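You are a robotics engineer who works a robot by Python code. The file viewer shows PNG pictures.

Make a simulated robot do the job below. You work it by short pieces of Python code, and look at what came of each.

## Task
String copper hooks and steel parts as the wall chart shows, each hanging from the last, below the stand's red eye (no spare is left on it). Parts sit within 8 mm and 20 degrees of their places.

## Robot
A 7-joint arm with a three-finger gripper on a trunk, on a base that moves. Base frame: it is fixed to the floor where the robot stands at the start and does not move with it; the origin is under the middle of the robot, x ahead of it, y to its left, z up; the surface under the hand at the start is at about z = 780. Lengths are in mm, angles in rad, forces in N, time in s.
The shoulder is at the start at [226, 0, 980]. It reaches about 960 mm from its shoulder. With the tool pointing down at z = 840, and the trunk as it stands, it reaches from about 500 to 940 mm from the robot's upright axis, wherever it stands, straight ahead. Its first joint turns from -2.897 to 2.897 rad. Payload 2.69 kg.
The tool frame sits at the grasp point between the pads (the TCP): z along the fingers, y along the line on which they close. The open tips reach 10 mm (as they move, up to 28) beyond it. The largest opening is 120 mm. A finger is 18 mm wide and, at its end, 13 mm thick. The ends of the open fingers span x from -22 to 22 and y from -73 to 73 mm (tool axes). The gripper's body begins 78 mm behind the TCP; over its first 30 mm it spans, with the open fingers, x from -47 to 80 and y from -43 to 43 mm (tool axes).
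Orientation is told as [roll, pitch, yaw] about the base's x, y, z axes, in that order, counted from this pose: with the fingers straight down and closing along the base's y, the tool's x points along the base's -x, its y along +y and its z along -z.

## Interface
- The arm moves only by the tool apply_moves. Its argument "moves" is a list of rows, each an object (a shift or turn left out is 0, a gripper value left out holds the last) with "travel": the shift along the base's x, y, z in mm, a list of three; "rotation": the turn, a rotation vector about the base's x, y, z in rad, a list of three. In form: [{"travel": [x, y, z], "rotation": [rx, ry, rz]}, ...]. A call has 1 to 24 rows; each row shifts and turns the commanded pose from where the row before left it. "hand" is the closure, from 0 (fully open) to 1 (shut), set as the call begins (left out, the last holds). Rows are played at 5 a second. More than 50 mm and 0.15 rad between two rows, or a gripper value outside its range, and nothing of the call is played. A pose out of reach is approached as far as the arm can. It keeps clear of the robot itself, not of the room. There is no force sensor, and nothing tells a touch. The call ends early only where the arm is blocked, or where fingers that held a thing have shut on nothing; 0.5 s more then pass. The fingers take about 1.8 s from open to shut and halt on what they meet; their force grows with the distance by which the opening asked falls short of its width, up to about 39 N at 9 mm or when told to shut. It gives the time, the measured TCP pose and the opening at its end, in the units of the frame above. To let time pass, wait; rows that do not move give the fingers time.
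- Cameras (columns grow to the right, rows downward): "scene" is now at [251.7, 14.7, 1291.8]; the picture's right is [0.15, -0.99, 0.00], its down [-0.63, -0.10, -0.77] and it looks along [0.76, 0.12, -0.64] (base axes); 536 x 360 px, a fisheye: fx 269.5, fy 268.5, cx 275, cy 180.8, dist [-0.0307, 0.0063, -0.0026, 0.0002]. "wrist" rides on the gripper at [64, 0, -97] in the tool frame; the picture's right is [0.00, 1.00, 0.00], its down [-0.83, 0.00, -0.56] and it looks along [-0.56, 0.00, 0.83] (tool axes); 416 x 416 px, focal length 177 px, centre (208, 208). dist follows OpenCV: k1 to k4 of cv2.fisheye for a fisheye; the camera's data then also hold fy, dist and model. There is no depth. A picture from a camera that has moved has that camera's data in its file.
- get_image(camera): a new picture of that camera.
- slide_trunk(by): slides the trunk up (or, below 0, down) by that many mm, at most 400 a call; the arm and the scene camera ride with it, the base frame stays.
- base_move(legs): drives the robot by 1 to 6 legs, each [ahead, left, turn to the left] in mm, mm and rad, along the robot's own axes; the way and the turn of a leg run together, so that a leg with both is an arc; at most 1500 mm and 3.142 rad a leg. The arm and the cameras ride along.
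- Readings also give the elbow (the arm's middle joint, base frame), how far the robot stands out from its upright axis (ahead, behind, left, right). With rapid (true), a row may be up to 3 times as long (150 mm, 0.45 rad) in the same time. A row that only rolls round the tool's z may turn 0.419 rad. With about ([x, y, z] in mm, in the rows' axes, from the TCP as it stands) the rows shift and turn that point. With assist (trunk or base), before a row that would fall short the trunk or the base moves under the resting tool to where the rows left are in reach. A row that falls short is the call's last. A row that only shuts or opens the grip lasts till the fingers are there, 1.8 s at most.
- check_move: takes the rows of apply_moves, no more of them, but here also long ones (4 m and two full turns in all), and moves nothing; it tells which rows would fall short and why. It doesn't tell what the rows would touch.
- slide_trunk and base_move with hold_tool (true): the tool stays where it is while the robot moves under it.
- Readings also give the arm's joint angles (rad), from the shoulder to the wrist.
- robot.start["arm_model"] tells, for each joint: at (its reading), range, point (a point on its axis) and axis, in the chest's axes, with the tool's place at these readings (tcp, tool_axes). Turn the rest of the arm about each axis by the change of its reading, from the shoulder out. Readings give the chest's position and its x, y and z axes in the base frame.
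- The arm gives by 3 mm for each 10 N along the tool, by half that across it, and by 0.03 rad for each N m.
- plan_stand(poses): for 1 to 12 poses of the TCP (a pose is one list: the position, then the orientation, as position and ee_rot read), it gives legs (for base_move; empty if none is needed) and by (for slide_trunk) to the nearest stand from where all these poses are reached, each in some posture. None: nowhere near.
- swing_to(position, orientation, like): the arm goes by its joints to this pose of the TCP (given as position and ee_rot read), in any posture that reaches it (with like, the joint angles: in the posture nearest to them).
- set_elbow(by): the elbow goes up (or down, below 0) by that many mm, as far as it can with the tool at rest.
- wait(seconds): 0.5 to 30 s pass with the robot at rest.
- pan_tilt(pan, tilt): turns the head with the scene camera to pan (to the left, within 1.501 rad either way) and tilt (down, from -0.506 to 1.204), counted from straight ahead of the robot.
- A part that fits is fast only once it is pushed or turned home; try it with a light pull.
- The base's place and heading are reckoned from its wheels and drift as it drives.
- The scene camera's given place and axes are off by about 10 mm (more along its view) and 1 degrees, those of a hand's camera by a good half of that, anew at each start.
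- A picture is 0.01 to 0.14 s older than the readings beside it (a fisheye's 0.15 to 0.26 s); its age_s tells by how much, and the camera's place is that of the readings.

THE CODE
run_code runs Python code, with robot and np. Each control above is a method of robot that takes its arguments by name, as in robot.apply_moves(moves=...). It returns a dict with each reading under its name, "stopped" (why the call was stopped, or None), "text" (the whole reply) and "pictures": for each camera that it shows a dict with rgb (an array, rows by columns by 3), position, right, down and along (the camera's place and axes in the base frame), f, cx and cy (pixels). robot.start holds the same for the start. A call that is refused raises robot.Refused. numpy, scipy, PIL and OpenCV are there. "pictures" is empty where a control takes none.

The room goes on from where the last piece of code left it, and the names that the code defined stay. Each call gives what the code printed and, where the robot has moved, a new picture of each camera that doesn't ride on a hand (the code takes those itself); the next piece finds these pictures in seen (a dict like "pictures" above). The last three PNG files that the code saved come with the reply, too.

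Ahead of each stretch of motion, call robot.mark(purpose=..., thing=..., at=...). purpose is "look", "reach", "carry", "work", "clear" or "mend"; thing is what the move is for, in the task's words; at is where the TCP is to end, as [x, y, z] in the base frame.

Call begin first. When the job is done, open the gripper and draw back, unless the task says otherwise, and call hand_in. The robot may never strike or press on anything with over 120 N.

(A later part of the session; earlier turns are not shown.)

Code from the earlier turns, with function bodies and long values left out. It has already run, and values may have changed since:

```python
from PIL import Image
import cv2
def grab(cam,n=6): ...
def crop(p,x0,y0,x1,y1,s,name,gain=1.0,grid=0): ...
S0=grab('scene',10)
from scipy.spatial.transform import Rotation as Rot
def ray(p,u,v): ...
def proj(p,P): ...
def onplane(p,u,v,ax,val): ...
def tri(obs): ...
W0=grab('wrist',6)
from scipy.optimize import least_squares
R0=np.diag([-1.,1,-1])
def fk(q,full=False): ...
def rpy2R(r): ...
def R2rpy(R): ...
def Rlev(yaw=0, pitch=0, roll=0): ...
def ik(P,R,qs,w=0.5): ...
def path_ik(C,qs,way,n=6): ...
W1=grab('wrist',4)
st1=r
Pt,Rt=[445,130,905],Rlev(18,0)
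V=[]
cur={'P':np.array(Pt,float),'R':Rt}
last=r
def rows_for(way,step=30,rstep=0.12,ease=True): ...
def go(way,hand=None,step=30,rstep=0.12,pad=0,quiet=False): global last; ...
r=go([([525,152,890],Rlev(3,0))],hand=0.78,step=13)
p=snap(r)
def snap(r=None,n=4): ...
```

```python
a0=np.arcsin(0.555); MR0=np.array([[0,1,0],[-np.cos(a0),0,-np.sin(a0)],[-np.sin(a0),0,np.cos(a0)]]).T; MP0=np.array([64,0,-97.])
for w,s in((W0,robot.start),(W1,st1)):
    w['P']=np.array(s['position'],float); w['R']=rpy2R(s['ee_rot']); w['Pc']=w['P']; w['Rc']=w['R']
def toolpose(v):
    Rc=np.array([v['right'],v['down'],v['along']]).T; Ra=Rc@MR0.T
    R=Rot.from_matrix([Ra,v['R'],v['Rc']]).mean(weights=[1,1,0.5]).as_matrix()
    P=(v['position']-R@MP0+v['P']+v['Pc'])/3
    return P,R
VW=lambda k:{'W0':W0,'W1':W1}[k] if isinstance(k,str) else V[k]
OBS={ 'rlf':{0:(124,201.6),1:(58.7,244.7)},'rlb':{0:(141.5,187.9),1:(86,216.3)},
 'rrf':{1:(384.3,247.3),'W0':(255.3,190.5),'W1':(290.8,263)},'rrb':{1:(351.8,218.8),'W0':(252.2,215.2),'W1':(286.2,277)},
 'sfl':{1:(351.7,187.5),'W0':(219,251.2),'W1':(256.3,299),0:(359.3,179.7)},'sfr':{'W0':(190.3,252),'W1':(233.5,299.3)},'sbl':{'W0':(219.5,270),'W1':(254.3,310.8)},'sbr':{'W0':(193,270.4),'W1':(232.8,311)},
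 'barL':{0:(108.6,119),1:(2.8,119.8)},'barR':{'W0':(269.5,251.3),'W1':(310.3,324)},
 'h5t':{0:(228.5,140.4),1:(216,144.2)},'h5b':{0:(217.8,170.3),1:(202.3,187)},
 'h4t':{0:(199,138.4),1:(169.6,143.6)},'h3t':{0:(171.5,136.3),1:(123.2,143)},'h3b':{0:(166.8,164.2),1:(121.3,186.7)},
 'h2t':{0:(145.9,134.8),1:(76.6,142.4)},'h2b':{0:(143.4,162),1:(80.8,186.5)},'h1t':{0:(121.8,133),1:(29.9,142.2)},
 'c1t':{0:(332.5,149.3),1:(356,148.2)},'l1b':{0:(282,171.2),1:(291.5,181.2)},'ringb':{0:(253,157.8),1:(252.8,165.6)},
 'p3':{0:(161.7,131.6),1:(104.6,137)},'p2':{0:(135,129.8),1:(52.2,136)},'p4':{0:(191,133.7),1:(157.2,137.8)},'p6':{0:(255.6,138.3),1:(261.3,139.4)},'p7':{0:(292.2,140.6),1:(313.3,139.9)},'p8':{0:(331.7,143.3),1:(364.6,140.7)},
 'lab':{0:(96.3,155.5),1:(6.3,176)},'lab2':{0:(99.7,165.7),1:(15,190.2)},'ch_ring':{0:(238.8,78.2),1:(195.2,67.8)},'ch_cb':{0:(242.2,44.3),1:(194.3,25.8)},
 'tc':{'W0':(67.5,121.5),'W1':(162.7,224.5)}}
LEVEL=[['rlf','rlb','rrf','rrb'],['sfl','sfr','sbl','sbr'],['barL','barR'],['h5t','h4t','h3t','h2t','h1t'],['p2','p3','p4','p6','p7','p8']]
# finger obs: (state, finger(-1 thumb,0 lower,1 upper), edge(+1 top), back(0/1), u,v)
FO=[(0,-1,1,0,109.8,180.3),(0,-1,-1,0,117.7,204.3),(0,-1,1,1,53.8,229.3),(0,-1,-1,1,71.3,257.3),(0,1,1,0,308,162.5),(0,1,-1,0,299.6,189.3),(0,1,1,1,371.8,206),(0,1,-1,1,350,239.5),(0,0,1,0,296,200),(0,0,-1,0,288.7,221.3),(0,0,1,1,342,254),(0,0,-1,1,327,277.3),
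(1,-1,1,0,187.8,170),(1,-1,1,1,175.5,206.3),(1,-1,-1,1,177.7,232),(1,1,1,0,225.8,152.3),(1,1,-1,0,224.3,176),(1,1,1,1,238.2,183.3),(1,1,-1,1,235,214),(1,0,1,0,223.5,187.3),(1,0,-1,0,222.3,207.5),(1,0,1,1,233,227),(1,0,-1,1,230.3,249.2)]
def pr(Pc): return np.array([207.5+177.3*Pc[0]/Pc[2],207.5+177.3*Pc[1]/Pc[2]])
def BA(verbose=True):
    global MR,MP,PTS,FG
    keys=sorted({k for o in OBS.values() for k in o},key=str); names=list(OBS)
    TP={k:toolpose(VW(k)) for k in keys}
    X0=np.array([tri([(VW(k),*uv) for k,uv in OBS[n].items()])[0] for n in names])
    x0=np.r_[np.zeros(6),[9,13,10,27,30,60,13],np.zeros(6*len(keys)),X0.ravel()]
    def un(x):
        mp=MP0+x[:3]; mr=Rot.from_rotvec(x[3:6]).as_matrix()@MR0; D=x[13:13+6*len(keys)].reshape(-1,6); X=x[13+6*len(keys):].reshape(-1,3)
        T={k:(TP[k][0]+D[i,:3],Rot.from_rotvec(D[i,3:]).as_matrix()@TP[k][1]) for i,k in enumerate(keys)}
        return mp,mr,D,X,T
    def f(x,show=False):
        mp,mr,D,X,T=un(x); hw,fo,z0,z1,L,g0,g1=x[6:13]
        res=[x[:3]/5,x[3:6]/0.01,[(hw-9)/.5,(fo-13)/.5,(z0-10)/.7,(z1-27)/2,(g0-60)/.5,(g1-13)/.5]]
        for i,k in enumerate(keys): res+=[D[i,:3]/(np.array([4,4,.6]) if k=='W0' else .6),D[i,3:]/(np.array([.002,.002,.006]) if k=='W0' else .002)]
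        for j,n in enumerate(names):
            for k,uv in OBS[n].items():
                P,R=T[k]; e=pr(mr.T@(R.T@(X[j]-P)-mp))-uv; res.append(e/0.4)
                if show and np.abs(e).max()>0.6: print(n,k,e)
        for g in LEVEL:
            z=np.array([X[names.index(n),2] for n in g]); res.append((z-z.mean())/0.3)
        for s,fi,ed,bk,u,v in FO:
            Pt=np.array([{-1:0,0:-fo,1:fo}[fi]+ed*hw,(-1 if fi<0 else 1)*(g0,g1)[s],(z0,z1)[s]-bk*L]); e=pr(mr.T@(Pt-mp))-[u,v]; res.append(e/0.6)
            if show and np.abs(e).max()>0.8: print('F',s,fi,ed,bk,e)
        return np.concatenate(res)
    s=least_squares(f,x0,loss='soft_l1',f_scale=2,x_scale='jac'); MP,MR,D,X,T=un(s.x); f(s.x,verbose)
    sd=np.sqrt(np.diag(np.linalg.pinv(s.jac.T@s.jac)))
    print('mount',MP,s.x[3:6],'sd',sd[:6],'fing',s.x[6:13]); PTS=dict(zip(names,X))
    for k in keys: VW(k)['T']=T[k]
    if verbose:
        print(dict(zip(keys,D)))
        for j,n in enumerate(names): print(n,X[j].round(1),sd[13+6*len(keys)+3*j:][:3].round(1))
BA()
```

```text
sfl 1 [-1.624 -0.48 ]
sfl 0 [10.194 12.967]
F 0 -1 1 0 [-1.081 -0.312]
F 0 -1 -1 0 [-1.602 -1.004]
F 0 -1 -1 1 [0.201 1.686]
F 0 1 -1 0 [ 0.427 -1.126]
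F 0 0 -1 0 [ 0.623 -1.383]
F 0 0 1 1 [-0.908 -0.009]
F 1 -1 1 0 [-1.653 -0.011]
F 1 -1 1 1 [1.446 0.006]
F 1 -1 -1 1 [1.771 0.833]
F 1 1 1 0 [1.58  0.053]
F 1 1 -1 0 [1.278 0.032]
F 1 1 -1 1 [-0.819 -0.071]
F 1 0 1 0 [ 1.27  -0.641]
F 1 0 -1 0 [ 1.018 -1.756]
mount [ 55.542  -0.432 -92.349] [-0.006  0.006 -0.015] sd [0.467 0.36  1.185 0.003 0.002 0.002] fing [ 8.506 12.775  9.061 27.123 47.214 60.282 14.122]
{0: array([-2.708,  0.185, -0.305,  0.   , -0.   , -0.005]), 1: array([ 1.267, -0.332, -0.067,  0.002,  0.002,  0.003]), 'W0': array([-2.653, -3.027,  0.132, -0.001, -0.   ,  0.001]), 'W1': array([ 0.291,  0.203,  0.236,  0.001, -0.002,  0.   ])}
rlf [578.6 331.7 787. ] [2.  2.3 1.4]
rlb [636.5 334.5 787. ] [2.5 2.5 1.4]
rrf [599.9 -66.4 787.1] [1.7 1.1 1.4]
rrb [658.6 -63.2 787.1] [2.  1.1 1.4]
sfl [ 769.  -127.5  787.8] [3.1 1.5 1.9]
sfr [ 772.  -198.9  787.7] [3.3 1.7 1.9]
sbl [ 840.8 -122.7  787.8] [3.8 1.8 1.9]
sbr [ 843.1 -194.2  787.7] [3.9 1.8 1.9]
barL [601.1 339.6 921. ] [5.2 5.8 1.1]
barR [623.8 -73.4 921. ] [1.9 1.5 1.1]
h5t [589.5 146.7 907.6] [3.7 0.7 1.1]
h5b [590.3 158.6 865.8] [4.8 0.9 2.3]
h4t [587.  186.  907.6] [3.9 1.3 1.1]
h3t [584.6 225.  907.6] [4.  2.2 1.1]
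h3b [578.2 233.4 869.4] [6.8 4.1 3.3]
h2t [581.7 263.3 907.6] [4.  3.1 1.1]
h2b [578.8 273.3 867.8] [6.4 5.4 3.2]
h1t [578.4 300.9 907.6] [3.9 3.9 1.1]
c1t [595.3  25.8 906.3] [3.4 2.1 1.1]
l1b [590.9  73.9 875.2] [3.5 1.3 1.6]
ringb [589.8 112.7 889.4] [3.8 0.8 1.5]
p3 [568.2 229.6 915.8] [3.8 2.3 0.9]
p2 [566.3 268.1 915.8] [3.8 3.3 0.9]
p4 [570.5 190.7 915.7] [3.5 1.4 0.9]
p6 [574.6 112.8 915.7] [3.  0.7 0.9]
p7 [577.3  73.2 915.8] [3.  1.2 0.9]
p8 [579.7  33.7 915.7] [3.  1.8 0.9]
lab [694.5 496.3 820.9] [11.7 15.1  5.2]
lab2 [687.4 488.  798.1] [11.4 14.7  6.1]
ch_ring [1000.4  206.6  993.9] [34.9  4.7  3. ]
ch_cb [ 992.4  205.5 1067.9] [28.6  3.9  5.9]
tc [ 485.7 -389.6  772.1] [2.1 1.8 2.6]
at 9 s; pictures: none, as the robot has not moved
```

```python
del OBS['sfl'][0]; OBS['sbl'][0]=(359.0,179.7)
def BA(verbose=True,fw=0.6):
    global MR,MP,PTS,FG
    keys=sorted({k for o in OBS.values() for k in o},key=str); names=list(OBS)
    TP={k:toolpose(VW(k)) for k in keys}; N=15
    X0=np.array([tri([(VW(k),*uv) for k,uv in OBS[n].items()])[0] for n in names])
    x0=np.r_[np.zeros(6),[9,13,10,27,45,60,13,0,0],np.zeros(6*len(keys)),X0.ravel()]
    def un(x):
        mp=MP0+x[:3]; mr=Rot.from_rotvec(x[3:6]).as_matrix()@MR0; D=x[N:N+6*len(keys)].reshape(-1,6); X=x[N+6*len(keys):].reshape(-1,3)
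        T={k:(TP[k][0]+D[i,:3],Rot.from_rotvec(D[i,3:]).as_matrix()@TP[k][1]) for i,k in enumerate(keys)}
        return mp,mr,D,X,T
    def f(x,show=False):
        mp,mr,D,X,T=un(x); hw,fo,z0,z1,L,g0,g1,t0,t1=x[6:N]
        res=[x[:3]/4,x[3:6]/0.008,[(hw-9)/.5,(fo-13)/.5,(z0-10)/.7,(z1-27)/2,(g0-60)/.7,(g1-13)/.7,t0/3,t1/3]]
        for i,k in enumerate(keys): res+=[D[i,:3]/(np.array([4,4,.6]) if k=='W0' else .6),D[i,3:]/(np.array([.002,.002,.006]) if k=='W0' else .002)]
        for j,n in enumerate(names):
            for k,uv in OBS[n].items():
                P,R=T[k]; e=pr(mr.T@(R.T@(X[j]-P)-mp))-uv; res.append(e/0.4)
                if show and np.abs(e).max()>0.6: print(n,k,e)
        for g in LEVEL:
            z=np.array([X[names.index(n),2] for n in g]); res.append((z-z.mean())/0.3)
        for s,fi,ed,bk,u,v in FO:
            Pt=np.array([{-1:0,0:-fo,1:fo}[fi]+ed*hw,(-1 if fi<0 else 1)*((g0,g1)[s]+bk*(t0,t1)[s]),(z0,z1)[s]-bk*L]); e=pr(mr.T@(Pt-mp))-[u,v]; res.append(e/fw)
            if show and np.abs(e).max()>0.8 and fw<2: print('F',s,fi,ed,bk,e)
        return np.concatenate(res)
    s=least_squares(f,x0,loss='soft_l1',f_scale=2,x_scale='jac'); MP,MR,D,X,T=un(s.x); f(s.x,verbose)
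    sd=np.sqrt(np.diag(np.linalg.pinv(s.jac.T@s.jac)))
    print('cost',s.cost,'mount',MP,s.x[3:6],'sd',sd[:6],'fing',s.x[6:N]); PTS=dict(zip(names,X))
    for k in keys: VW(k)['T']=T[k]
    if verbose:
        print(dict(zip(keys,D)))
        for j,n in enumerate(names): print(n,X[j].round(1),sd[N+6*len(keys)+3*j:][:3].round(1))
BA(False,100); BA()
```

```text
cost 9.889049778529532 mount [ 59.127  -2.705 -95.286] [ 0.002  0.002 -0.012] sd [2.936 2.873 2.759 0.006 0.003 0.003] fing [ 9.    13.001  9.999 27.012 48.978 60.004 13.     0.065  0.019]
F 1 0 -1 0 [-0.064 -1.059]
cost 18.27610278529945 mount [ 57.173   0.774 -92.304] [ 0.003  0.    -0.011] sd [0.598 0.293 1.208 0.002 0.002 0.002] fing [ 8.707 13.031  9.65  27.809 46.442 60.334 13.156  1.801  1.827]
{0: array([-0.187,  0.325, -0.199, -0.   , -0.   ,  0.   ]), 1: array([ 0.103, -0.257,  0.1  , -0.001, -0.   , -0.   ]), 'W0': array([-2.135, -4.425, -0.1  , -0.   ,  0.   ,  0.001]), 'W1': array([ 0.129,  0.025,  0.2  ,  0.001, -0.   , -0.001])}
rlf [579.1 336.6 784.8] [1.9 2.1 1.4]
rlb [638.  339.7 784.8] [2.3 2.2 1.4]
rrf [602.2 -69.4 784.9] [1.6 1.  1.4]
rrb [661.8 -65.9 784.8] [1.9 1.  1.4]
sfl [ 772.5 -132.   785.7] [2.6 1.3 1.7]
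sfr [ 777.2 -203.4  785.7] [3.  1.5 1.7]
sbl [ 846.4 -126.7  785.7] [3.3 1.2 1.7]
sbr [ 849.7 -199.   785.7] [3.6 1.6 1.7]
barL [600.8 342.6 921.7] [5.4 5.9 1.1]
barR [623.1 -76.5 921.6] [1.9 1.3 1.2]
h5t [583.3 147.  909.8] [3.1 0.6 1. ]
h5b [582.8 158.5 869.8] [4.1 0.8 2. ]
h4t [581.  185.2 909.7] [3.4 1.2 1.1]
h3t [578.8 223.2 909.7] [3.5 1.9 1.1]
h3b [572.7 231.7 872.5] [6.5 4.  3.3]
h2t [576.  260.8 909.7] [3.5 2.7 1.1]
h2b [574.6 272.1 870. ] [6.5 5.5 3.3]
h1t [572.9 297.8 909.7] [3.4 3.3 1.1]
c1t [587.4  31.6 908.9] [2.3 1.2 1. ]
l1b [583.4  77.2 879. ] [2.6 0.9 1.3]
ringb [582.5 114.3 892.5] [3.  0.7 1.3]
p3 [562.3 227.3 917.8] [3.1 1.9 0.9]
p2 [560.6 264.9 917.9] [3.1 2.6 0.9]
p4 [564.6 189.4 917.8] [2.9 1.1 0.9]
p6 [568.5 114.1 917.8] [2.3 0.6 0.9]
p7 [570.9  76.3 917.9] [2.2 0.8 0.9]
p8 [572.9  38.7 917.9] [2.1 1.1 0.9]
lab [705.8 518.2 814.7] [12.8 16.7  5.9]
lab2 [697.4 508.1 791.2] [12.5 16.3  6.9]
ch_ring [931.5 202.  988. ] [21.1  3.3  1.9]
ch_cb [ 935.6  202.3 1055.6] [17.   2.8  3.5]
tc [ 485.6 -393.4  773.3] [2.  1.7 2.5]
at 9 s; pictures: none, as the robot has not moved
```

```python
from scipy.ndimage import map_coordinates
def cam(v):
    P,R=v.get('T') or toolpose(v); Rc=R@MR
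    return dict(position=P+R@MP,right=Rc[:,0],down=Rc[:,1],along=Rc[:,2],f=177.3,cx=207.5,cy=207.5,rgb=v['rgb'])
def camtool(v): return dict(position=MP,right=MR[:,0],down=MR[:,1],along=MR[:,2],f=177.3,cx=207.5,cy=207.5,rgb=v['rgb'])
def arc(c,r,a,b,n): t=np.radians(np.linspace(a,b,n)); return np.c_[c[0]+r*np.cos(t),c[1]+r*np.sin(t)]
def seg(a,b,n): return np.linspace(a,b,n+2)[1:-1]
def shape(kind,d):
    # 2D centreline (right, up), origin at the part's centre
    if kind=='hook':
        r,h=d[:2]; al=np.degrees(np.arcsin(r/h)); A=arc((0,h),r,-22,180+al,14); return np.r_[A,seg(A[-1],-A[-1],22),-A[::-1]]
    if kind=='link':
        r,h=d[:2]; A=arc((0,h),r,0,180,10); return np.r_[A,seg(A[-1],-A[0],15),-A,seg(-A[-1],A[0],15)]
    if kind=='clasp':
        r,h=d[:2]; A=arc((0,h),r,-15,180,14); B=(A*[1,-1])[::-1]; return np.r_[A,seg(A[-1],B[0],13),B]
    if kind=='ring': return arc((0,0),d[0],0,351,40)
def Rpart(yaw,roll=0,pitch=0):
    # columns: normal(away), left, up
    return Rot.from_euler('ZYX',[yaw,pitch,roll],degrees=True).as_matrix()
def place(S,c,R): return np.asarray(c)+np.outer(S[:,0],-R[:,1])+np.outer(S[:,1],R[:,2])
def ridge(c,X,hw=3.0,copper=False):
    uv=proj(c,X); T=np.gradient(uv,axis=0); T/=np.linalg.norm(T,axis=1)[:,None]+1e-9; Nn=np.c_[-T[:,1],T[:,0]]
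    dep=(X-c['position'])@c['along']; wpx=np.clip(1.0*177/dep+0.9,1.6,4)
    s=np.arange(-hw,hw+.01,.1)
    def samp(off):
        Q=uv[:,None,:]+(s[None,:]+off[:,None])[:,:,None]*Nn[:,None,:]
        return np.stack([map_coordinates(c['rgb'][:,:,k],[Q[...,1],Q[...,0]],order=1,mode='nearest') for k in range(3)],-1)
    m=(samp(0.3*wpx)+samp(-0.3*wpx))/2; a=samp(wpx); b=samp(-wpx)
    da=m-a; db=m-b; sc=np.sqrt(np.clip((da*db).sum(-1),0,None))
    if copper: sc=sc*np.clip(((m[...,0]-m[...,2])/(m[...,0]+m[...,2]+1))/0.12,0,1)
    i=sc.argmax(1); q=sc.max(1); w=np.clip(sc-0.6*q[:,None],0,None)*(np.abs(s[None]-s[i][:,None])<1.5); off=(w*s).sum(1)/(w.sum(1)+1e-9)
    ok=(q>14)&(i>1)&(i<len(s)-2)&(uv.min(1)>2)&(uv.max(1)<413)
    return uv+off[:,None]*Nn,Nn,ok
def wfit(model,x0,cams,sig,hws=(3,2,1.5,1.2),copper=False,mask=None):
    x0=np.array(x0,float); x=x0.copy(); sig=np.array(sig,float)
    for hw in hws:
        M=[ridge(c,model(x),hw,copper) for c in cams]
        if mask is not None: M=[(a,b,ok&mask(i,a)) for i,(a,b,ok) in enumerate(M)]
        def f(y):
            X=model(y); return np.concatenate([(((proj(c,X)-u)*n).sum(1)/0.35)[ok] for c,(u,n,ok) in zip(cams,M)]+[(y-x0)/sig])
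        s=least_squares(f,x,loss='cauchy',f_scale=1.5); x=s.x
    sd=np.sqrt(np.diag(np.linalg.pinv(s.jac.T@s.jac)))
    return x,sd,[int(m[2].sum()) for m in M],round(float(np.median(np.abs(s.fun[:-len(x)]))*.35),2)
def over(c,curves,box,s,name=None,gain=1.1):
    x0,y0,x1,y1=box; im=crop(c,x0,y0,x1,y1,s,'/tmp/t.jpg',gain,10)
    for X in curves:
        for u,v in np.atleast_2d(proj(c,X)): cv2.circle(im,(int((u-x0+.5)*s),int((v-y0+.5)*s)),1,(0,255,255),-1)
    if name: Image.fromarray(im).save(name)
    return im
RK={}
kinds=dict(h1='hook',h2='hook',h3='hook',h4='hook',h5='hook',ring='ring',l1='link',c1='clasp',l2='link')
DIM=dict(hook=[6,23],ring=[13,0],link=[5,15],clasp=[7.5,12.5])
cs=[cam(V[0]),cam(V[1])]; curves=[]
for i,(n,k) in enumerate(kinds.items()):
    c0=[583+(i-4)*2.1,152.7-(i-4)*38,918.5-sum(DIM[k])]
    mod=lambda x:place(shape(k,x[5:7]),x[:3],Rpart(x[3],x[4]))
    x,sd,no,e=wfit(mod,c0+[3,0]+DIM[k],cs,[5,5,5,5,5 if k!='ring' else .01,2,3],copper=False); RK[n]=x; curves.append(mod(x)); print(n,x.round(2),sd.round(1),no,e)
over(cs[1],curves,(0,115,416,210),4,'a.png'); over(cs[0],curves,(100,110,416,200),5,'b.png');
```

```text
h1 [572.83 304.   890.55   3.3    0.09   5.77  21.26] [0.7 0.8 0.3 3.  0.2 0.3 0.3] [43, 44] 0.11
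h2 [576.59 267.72 889.57  -4.13  -0.01   6.47  21.17] [1.4 1.2 0.5 5.  0.3 0.5 0.5] [37, 38] 0.11
h3 [575.5  227.51 890.81  -0.23   0.19   5.9   20.97] [2.3 1.3 0.8 4.7 0.3 0.3 0.4] [39, 43] 0.14
h4 [579.53 190.57 889.83   0.83   0.15   5.93  21.56] [1.3 0.4 0.5 4.8 0.3 0.2 0.3] [45, 31] 0.12
h5 [581.47 152.58 890.43  -0.69  -0.21   5.83  21.36] [0.6 0.1 0.3 4.2 0.2 0.1 0.2] [41, 47] 0.15
ring [583.22 114.39 905.7    1.41   0.    12.44   0.  ] [0.7 0.1 0.2 2.  0.  0.1 3. ] [36, 30] 0.2
l1 [585.13  76.88 898.48   2.3   -0.03   4.75  15.  ] [0.3 0.1 0.1 2.7 0.3 0.1 0.1] [45, 49] 0.12
c1 [586.29  38.07 899.72  -0.09  -4.53   7.27  11.37] [0.4 0.2 0.2 2.8 0.6 0.2 0.2] [23, 35] 0.13
l2 [591.82   0.4  897.52 -30.41  -0.23   4.38  15.89] [0.2 0.1 0.2 3.  0.2 0.  0.2] [46, 43] 0.11
at 9 s; pictures: a.png, b.png
```

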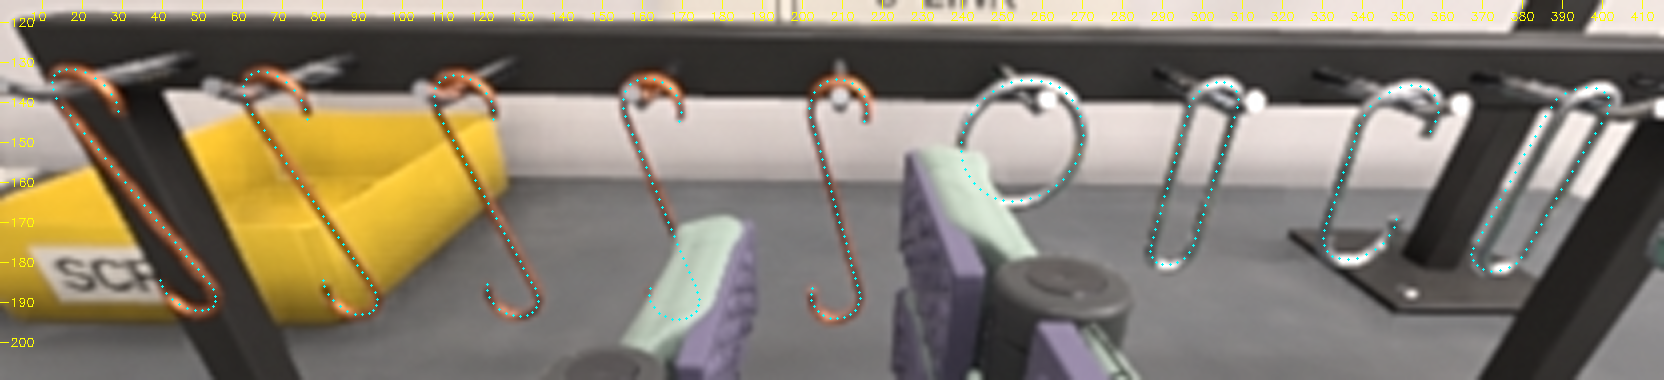

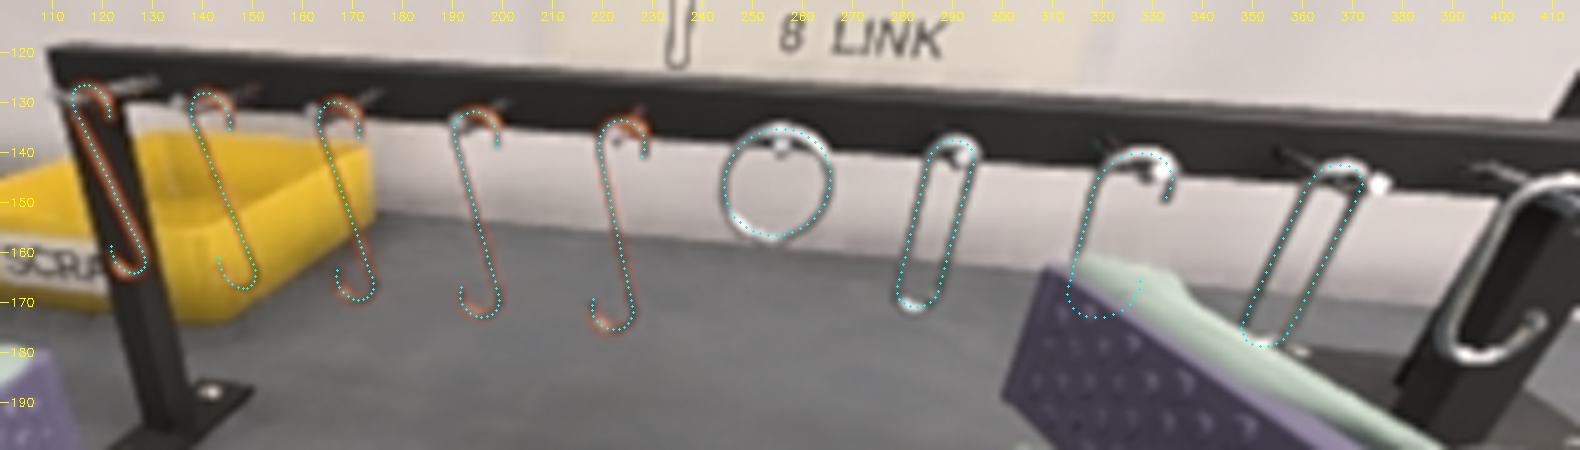

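```python
DIM=dict(hook=[5.85,21.3],ring=[12.5,0],link=[4.75,15],clasp=[7.3,11.5])
def hookgrasp(c,cs=-25,dep=19):
    R=Rlev(3,0,-16); return np.asarray(c)+cs*R[:,0]-5.85*R[:,1]-dep*R[:,2],R
Pg,Rg=hookgrasp(RK['h5'][:3]); print(Pg)
robot.mark(purpose='reach',thing='copper hook',at=list(map(float,Pg)))
go([(Pg-22*Rg[:,2],Rg,12),(Pg,Rg,8)])
p=snap(); c=cam(p)
mod=lambda x:place(shape('hook',x[5:7]),x[:3],Rpart(x[3],x[4]))
over(c,[place(shape(kinds[n],x[5:7]),x[:3],Rpart(x[3],x[4])) for n,x in RK.items()],(40,60,380,260),5,'a.png');
```

```text
[562.562 150.317 864.79 ]
t 10.7 pos [562.1, 149.5, 864.9] err [-0.5 -0.8  0.1] [-0.003  0.002 -0.001] grip 25.7 stopped None q [0.291, 1.595, -1.901, 2.051, -0.086, -1.717, -1.545] elbow [364.9, -203.5, 980.0] chest [-90.7, -135.1, 980.6]
view 2
at 11 s; pictures: scene, a.png
```

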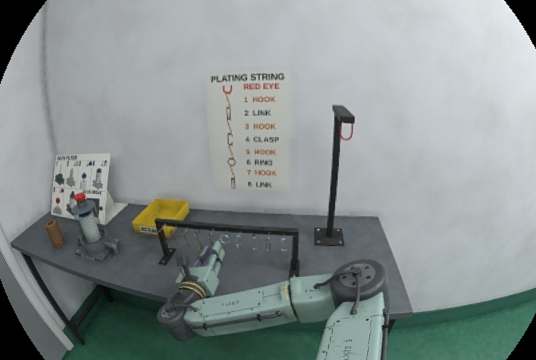

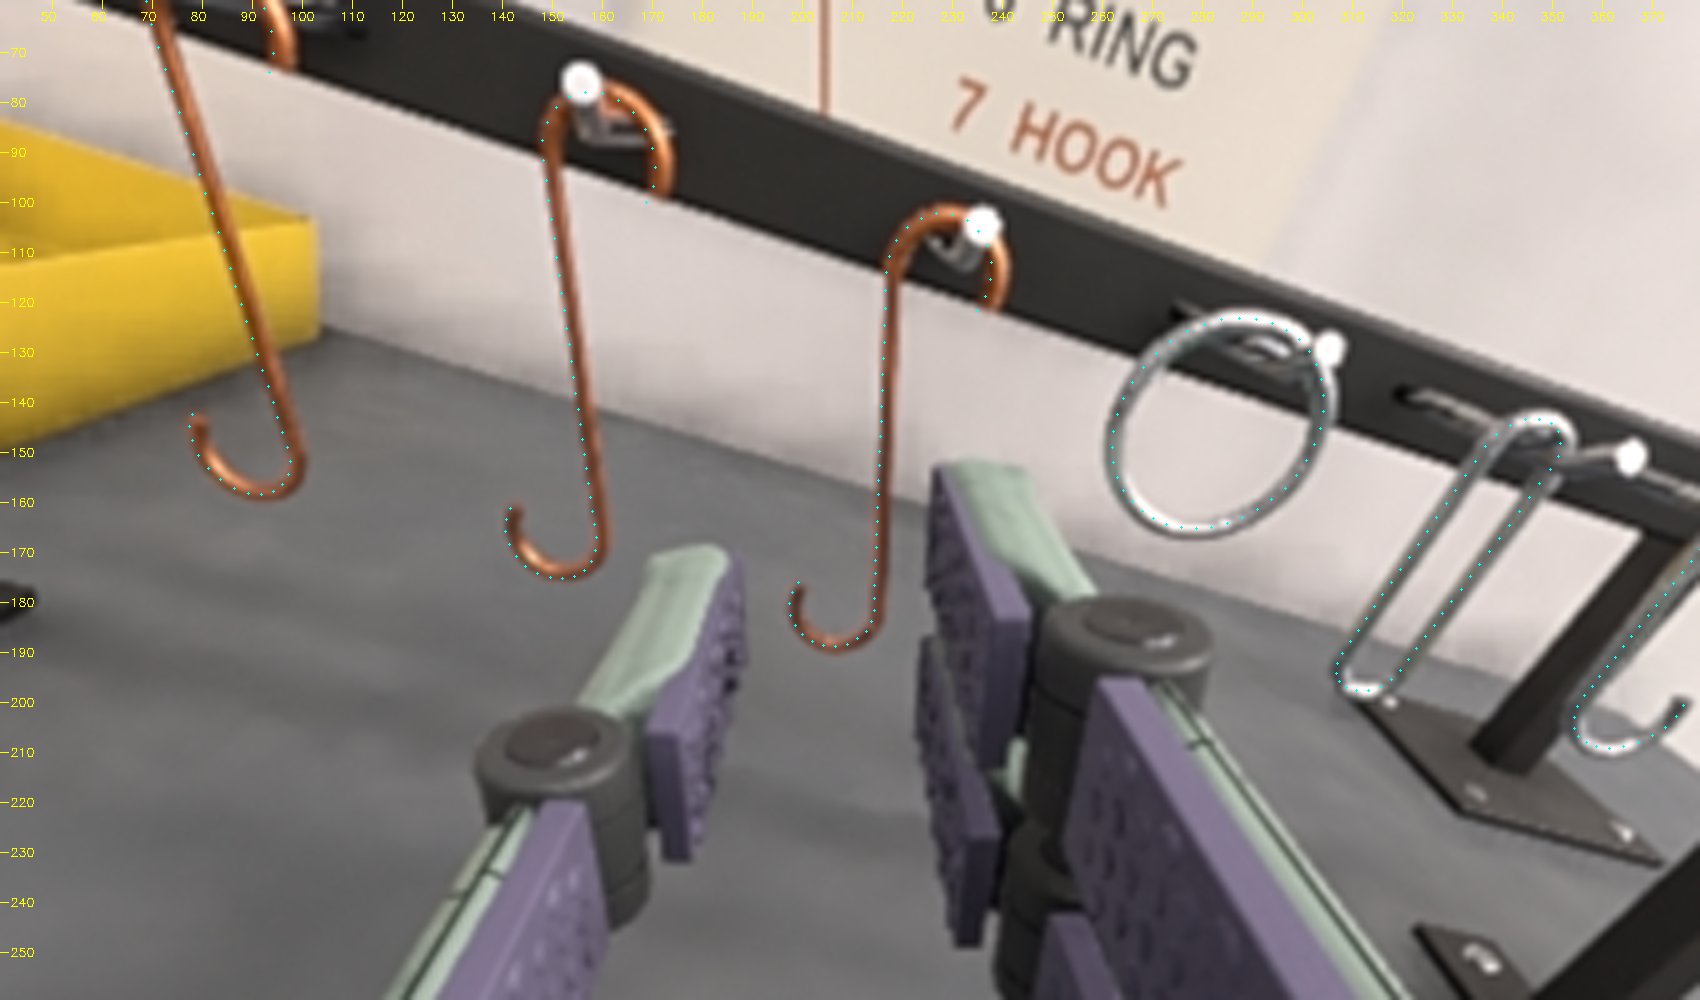

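```python
cs=[cam(V[0]),cam(V[1]),cam(V[2])]
for n in ['h3','h4','h5','ring','l1','c1']:
    k=kinds[n]; mod=lambda x:place(shape(k,x[5:7]),x[:3],Rpart(x[3],x[4]))
    x0=RK[n].copy(); x0[3]=3
    x,sd,no,e=wfit(mod,x0,cs,[5,5,5,3,5 if k!='ring' else .01,2,3]); RK[n]=x; print(n,x.round(2),sd.round(1),no,e)
print('peg tips',tri([(cs[1],209.4,138.6),(cs[2],236,104.6)]),tri([(cs[0],292.2,140.6),(cs[1],313.3,139.9),(cs[2],365.7,150.8)]))
print('peg root',tri([(cs[1],289,133),(cs[2],320.5,138.2)]),'bend',tri([(cs[1],209.4,140.7),(cs[2],232.3,110.8)]))
r=go([],hand=0.92,pad=1)
p=snap(); c=cam(p)
over(c,[place(shape(kinds[n],x[5:7]),x[:3],Rpart(x[3],x[4])) for n,x in RK.items()],(130,70,300,260),6,'a.png');
```

```text
h3 [576.79 227.74 890.79  -0.59  -0.33   5.8   21.38] [1.  0.6 0.3 3.6 0.2 0.2 0.2] [39, 45, 39] 0.37
h4 [574.02 188.43 892.1    2.23  -0.11   5.6   20.6 ] [0.6 0.2 0.2 2.6 0.2 0.1 0.2] [47, 31, 46] 0.19
h5 [578.52 152.12 891.43   1.05  -0.05   5.73  20.86] [0.3 0.  0.1 2.5 0.2 0.1 0.1] [41, 46, 48] 0.22
ring [582.53 114.47 905.64   5.42   0.    12.67   0.  ] [0.3 0.1 0.1 1.  0.  0.1 3. ] [37, 28, 33] 0.26
l1 [584.37  77.08 898.78   3.81   0.18   4.77  14.93] [0.1 0.1 0.1 1.5 0.2 0.1 0.1] [45, 50, 46] 0.14
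c1 [585.73  38.41 900.04  -0.93  -4.15   7.16  11.41] [0.2 0.2 0.1 1.5 0.4 0.2 0.2] [23, 36, 29] 0.19
peg tips (array([564.222, 151.563, 918.1  ]), [array([0.2, 0.2]), array([-0.2, -0.4])]) (array([570.657,  76.362, 917.997]), [array([-0. ,  0.1]), array([ 0.1, -0.2]), array([-0.,  0.])])
peg root (array([610.217,  80.26 , 915.008]), [array([-0., -0.]), array([0., 0.])]) bend (array([571.335, 151.741, 914.957]), [array([0.3, 0.3]), array([-0.3, -0.6])])
t 11.4 pos [562.1, 150.1, 865.3] err [-0.5 -0.2  0.5] [-0.002  0.002 -0.003] grip 13.1 stopped None q [0.293, 1.595, -1.901, 2.053, -0.086, -1.717, -1.545] elbow [362.9, -205.4, 976.6] chest [-90.8, -135.1, 980.7]
view 3
at 11 s; pictures: scene, a.png
```

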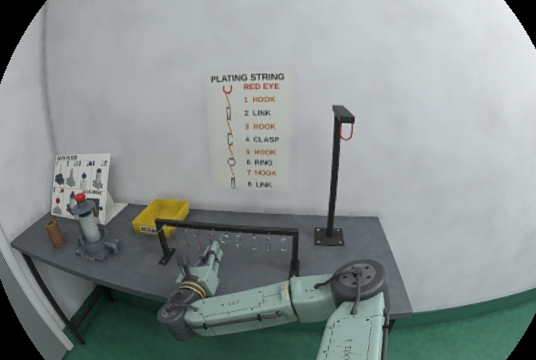

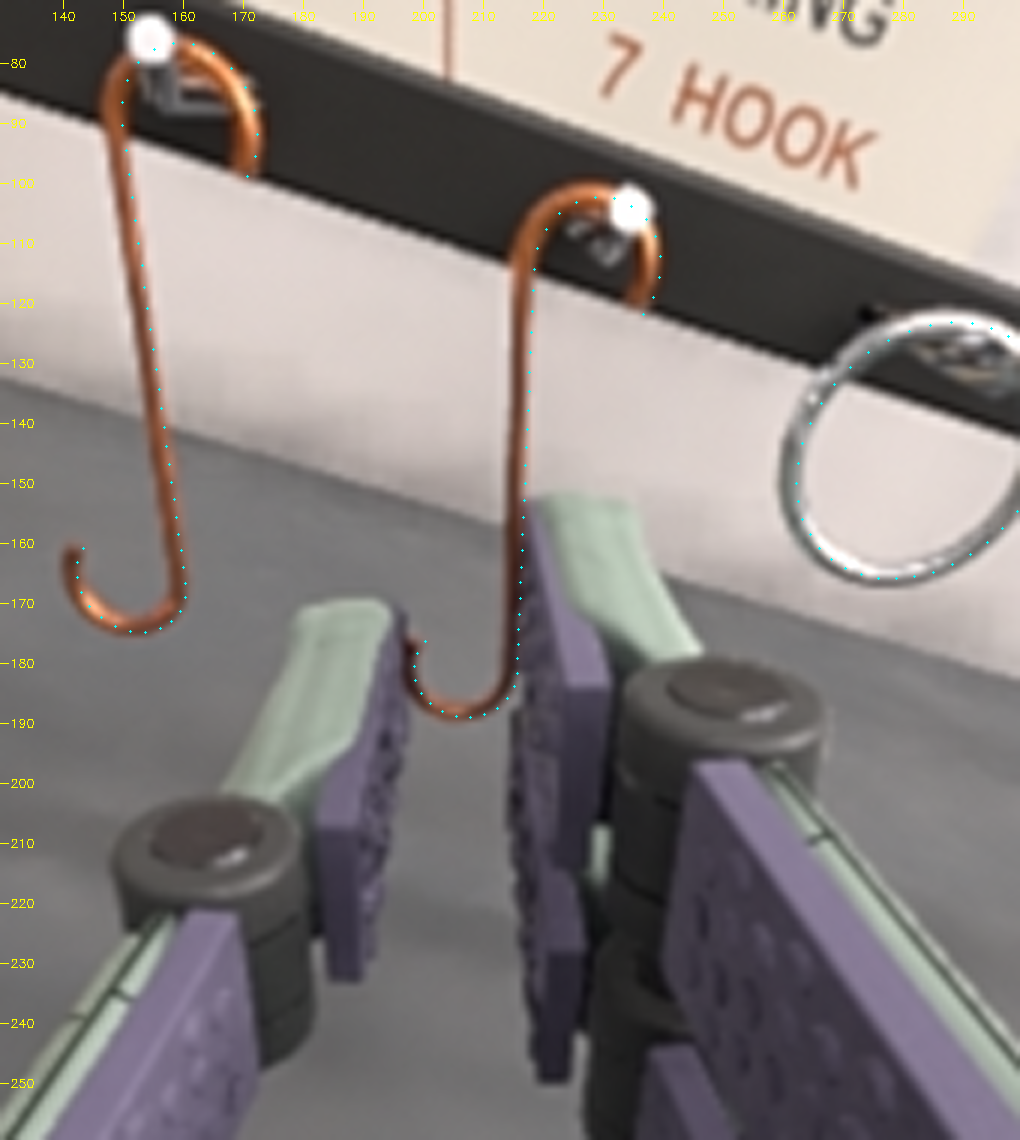

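```python
U=np.array([np.cos(np.radians(3)),np.sin(np.radians(3)),0]); Lf=np.array([-U[1],U[0],0]); Z=np.array([0,0,1.])
P=cur['P'].copy()
way=[(P+6.5*Z,Rg,4),(P+6.5*Z-36*U,Rg,12),([520,110,930],Rlev(8,0,-16),40),([555,-150,1125],Rlev(20,0,-16),45)]
print(robot.check_move(moves=rows_for(way)[0])['text'])
robot.mark(purpose='carry',thing='copper hook',at=[640,-193,1135])
go(way)
p=snap(); c=cam(p)
crop(p,0,0,416,330,3,'a.png',1.1,20)
```

```text
every row is in reach
t 15.6 pos [556.7, -150.2, 1125.7] err [ 1.7 -0.2  0.7] [-0.001 -0.001  0.003] grip 13.1 stopped None q [1.532, 1.965, -1.292, 2.257, 0.374, -0.422, -1.738] elbow [57.6, -462.2, 1126.4] chest [-92.1, -132.7, 978.2]
view 4
at 16 s; pictures: scene, a.png
```

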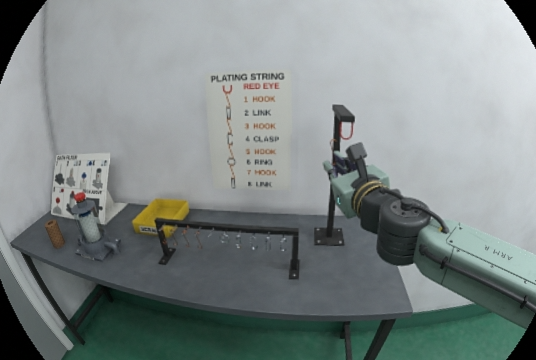

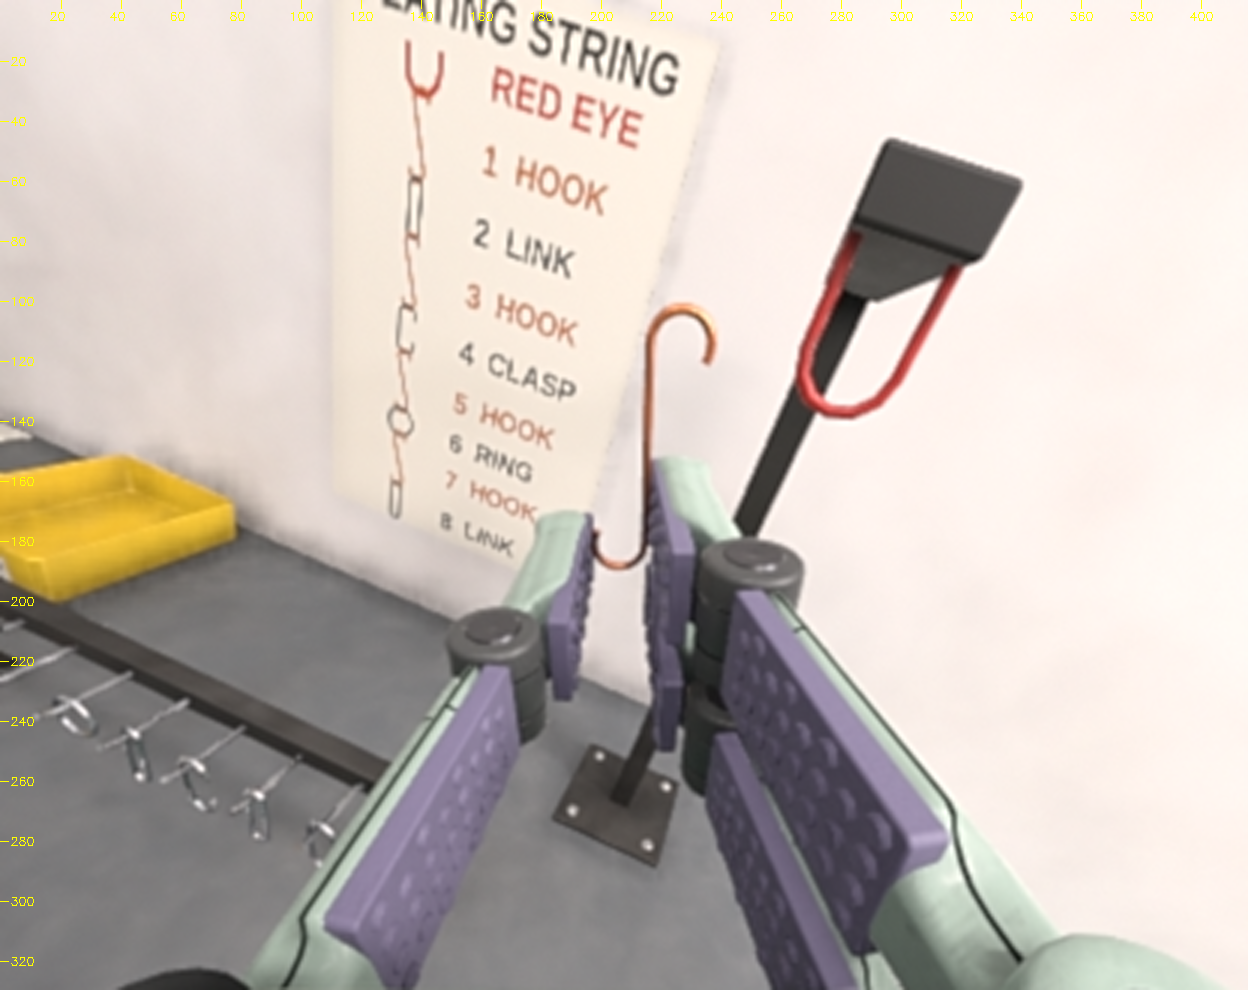

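```python
o,d=ray(c,280,136.3); n_=Lf; t=((np.array([811.5,-165.3,0])-o)@n_)/(d@n_); print('eye',o+t*d)
print(tri([(c,280,136.3),(S0,436,89.7)]))
for n in ['sfl','sfr','sbl','sbr']: print(n,proj(c,PTS[n]))
# in-hand pose (tool frame); columns of Rt0: normal, left, up of the part in tool axes
def inhand(v,kind,c0,Rt0,sig=(3,3,1.5,6,4,3),**kw):
    S=shape(kind,DIM[kind]); mod=lambda x:place(S,x[:3],Rt0@Rpart(x[3],x[4],x[5]))
    x,sd,no,e=wfit(mod,list(c0)+[0,0,0],[camtool(v)],sig,**kw); print('in hand',x.round(2),sd.round(1),no,e)
    return x[:3],Rt0@Rpart(x[3],x[4],x[5]),mod(x)
RtH=Rlev(3,0,-16).T@Rpart(3)
hc,hR,hX=inhand(p,'hook',[25,5.85,18.5],RtH)
over(camtool(p),[hX],(180,40,350,200),7,'a.png'); crop(p,170,230,250,300,12,'b.png',1.1,10);crop(p,0,200,140,300,9,'c.png',1.1,10);
```

```text
eye [ 614.431 -175.628 1168.076]
(array([ 651.753, -180.715, 1171.661]), [array([ 7. , -6.3]), array([-2.4,  3.4])])
sfl [191.175 269.082]
sfr [215.924 280.423]
sbl [199.64  250.419]
sbr [221.701 260.661]
in hand [24.63  5.67 20.05  5.87 -1.59 -1.11] [0.1 0.1 1.1 4.7 0.6 1.6] [47] 0.18
at 16 s; pictures: a.png, b.png, c.png
```

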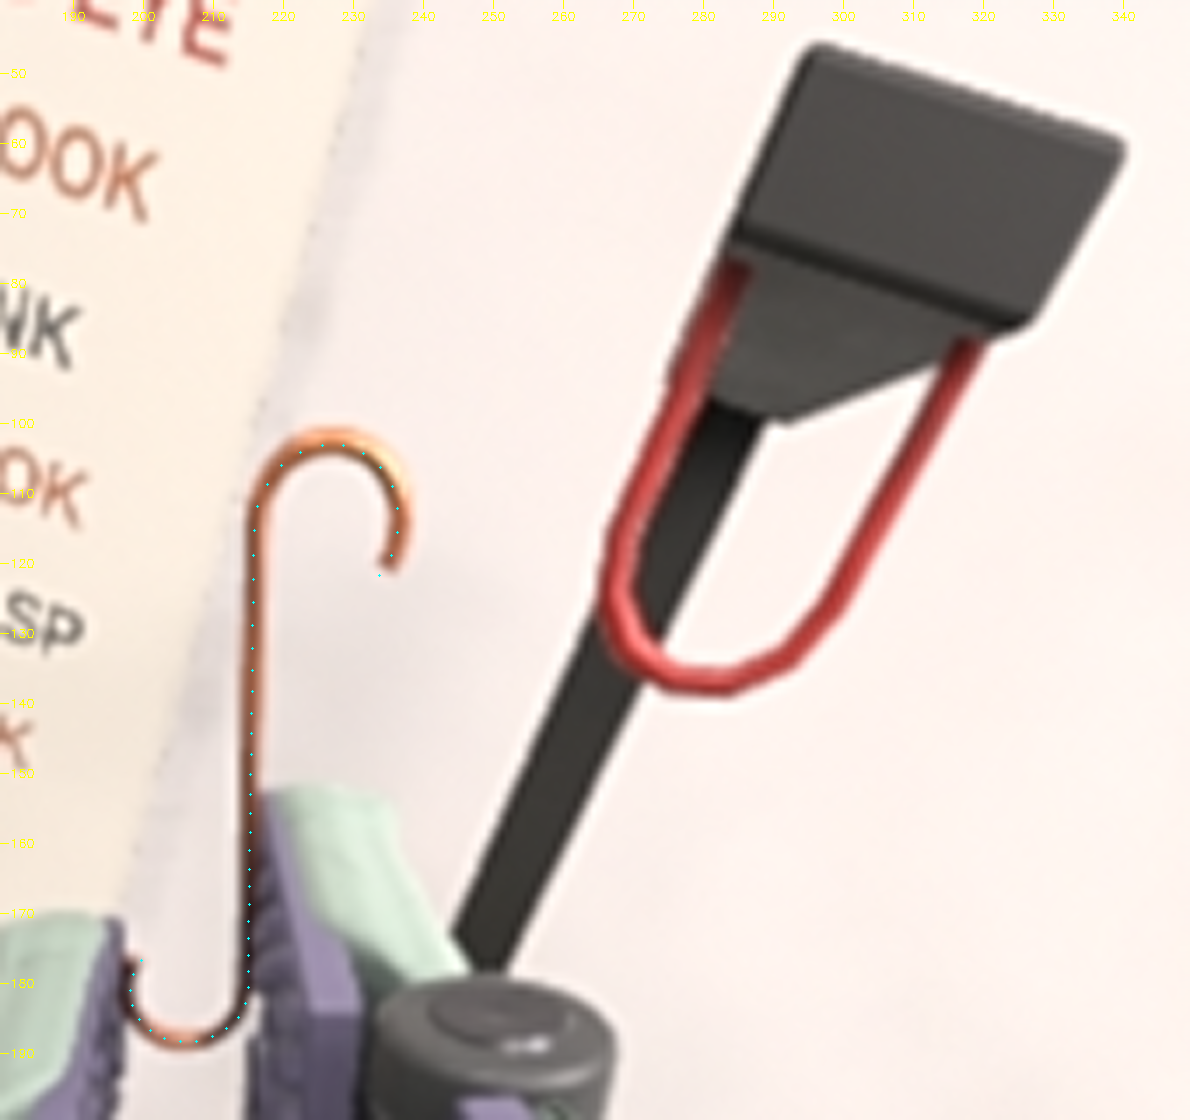

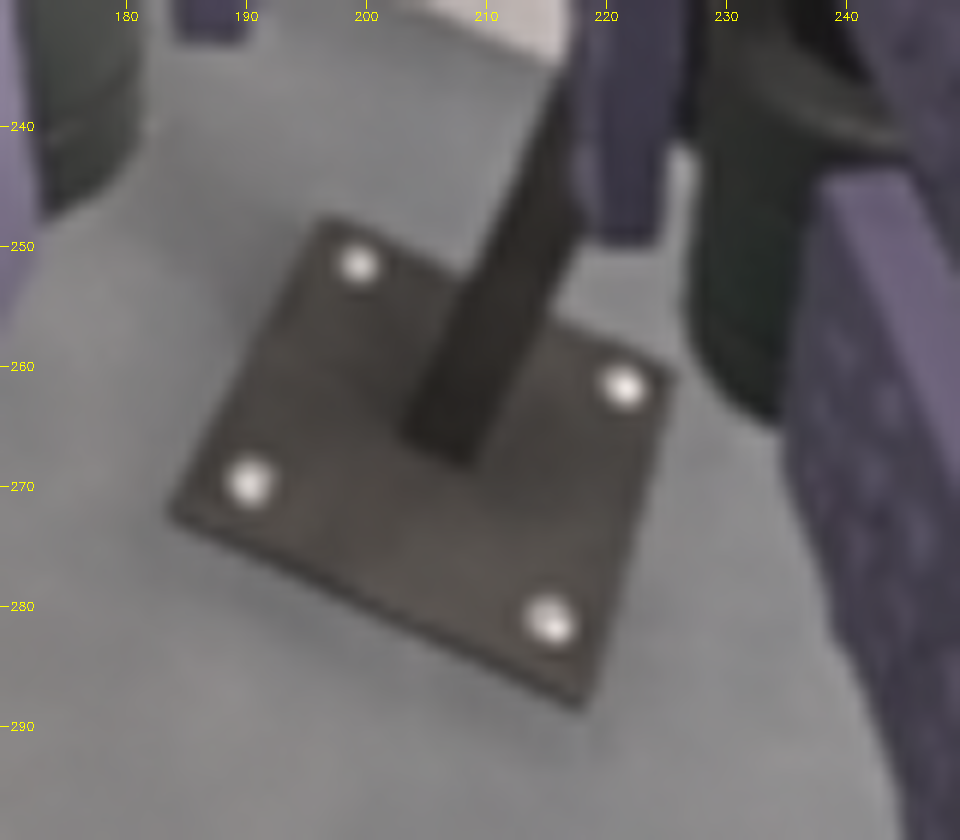

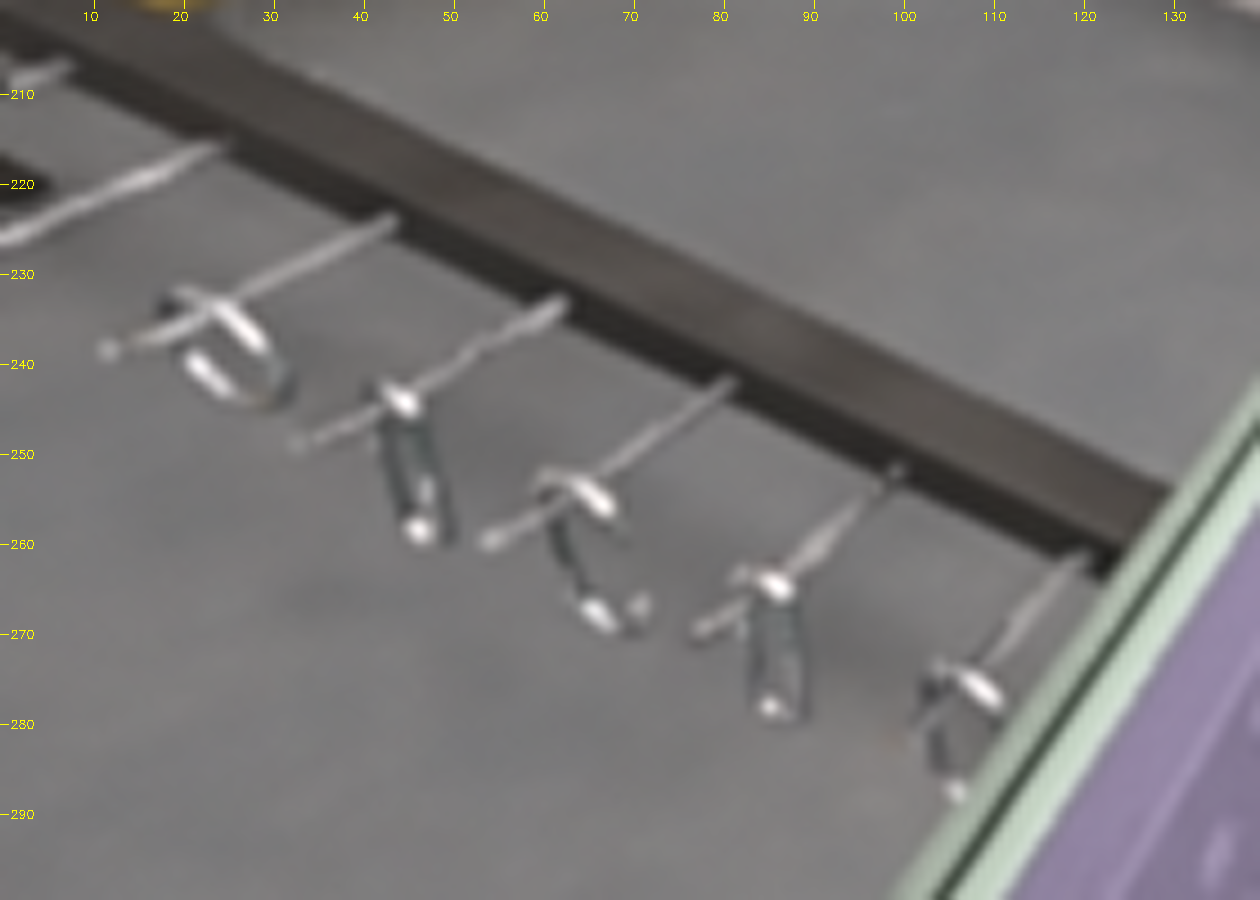

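```python
def tcp_for(center,R,hc): return np.asarray(center,float)-R@hc
RB=Rlev(90,0,-16); PB=tcp_for([587,-177,1155],RB,hc); print(PB)
way=[(PB,RB)]
print(robot.check_move(moves=rows_for(way+[(PB+[45,0,0],RB)],rstep=0.14)[0])['text'])
go(way,rstep=0.13)
p=snap(); c=cam(p)
crop(p,0,0,416,330,3,'a.png',1.1,20); crop(p,190,40,340,200,7,'b.png',1.1,10);
```

```text
[ 588.335 -197.051 1129.762]
every row is in reach
t 18.1 pos [588.4, -195.8, 1130.1] err [0.1 1.3 0.3] [-0.004 -0.003  0.006] grip 13.1 stopped None q [0.972, 1.829, -1.571, 0.963, 0.209, 1.567, -1.705] elbow [233.5, -400.8, 1073.4] chest [-91.6, -133.6, 979.2]
view 5
at 18 s; pictures: scene, a.png, b.png
```

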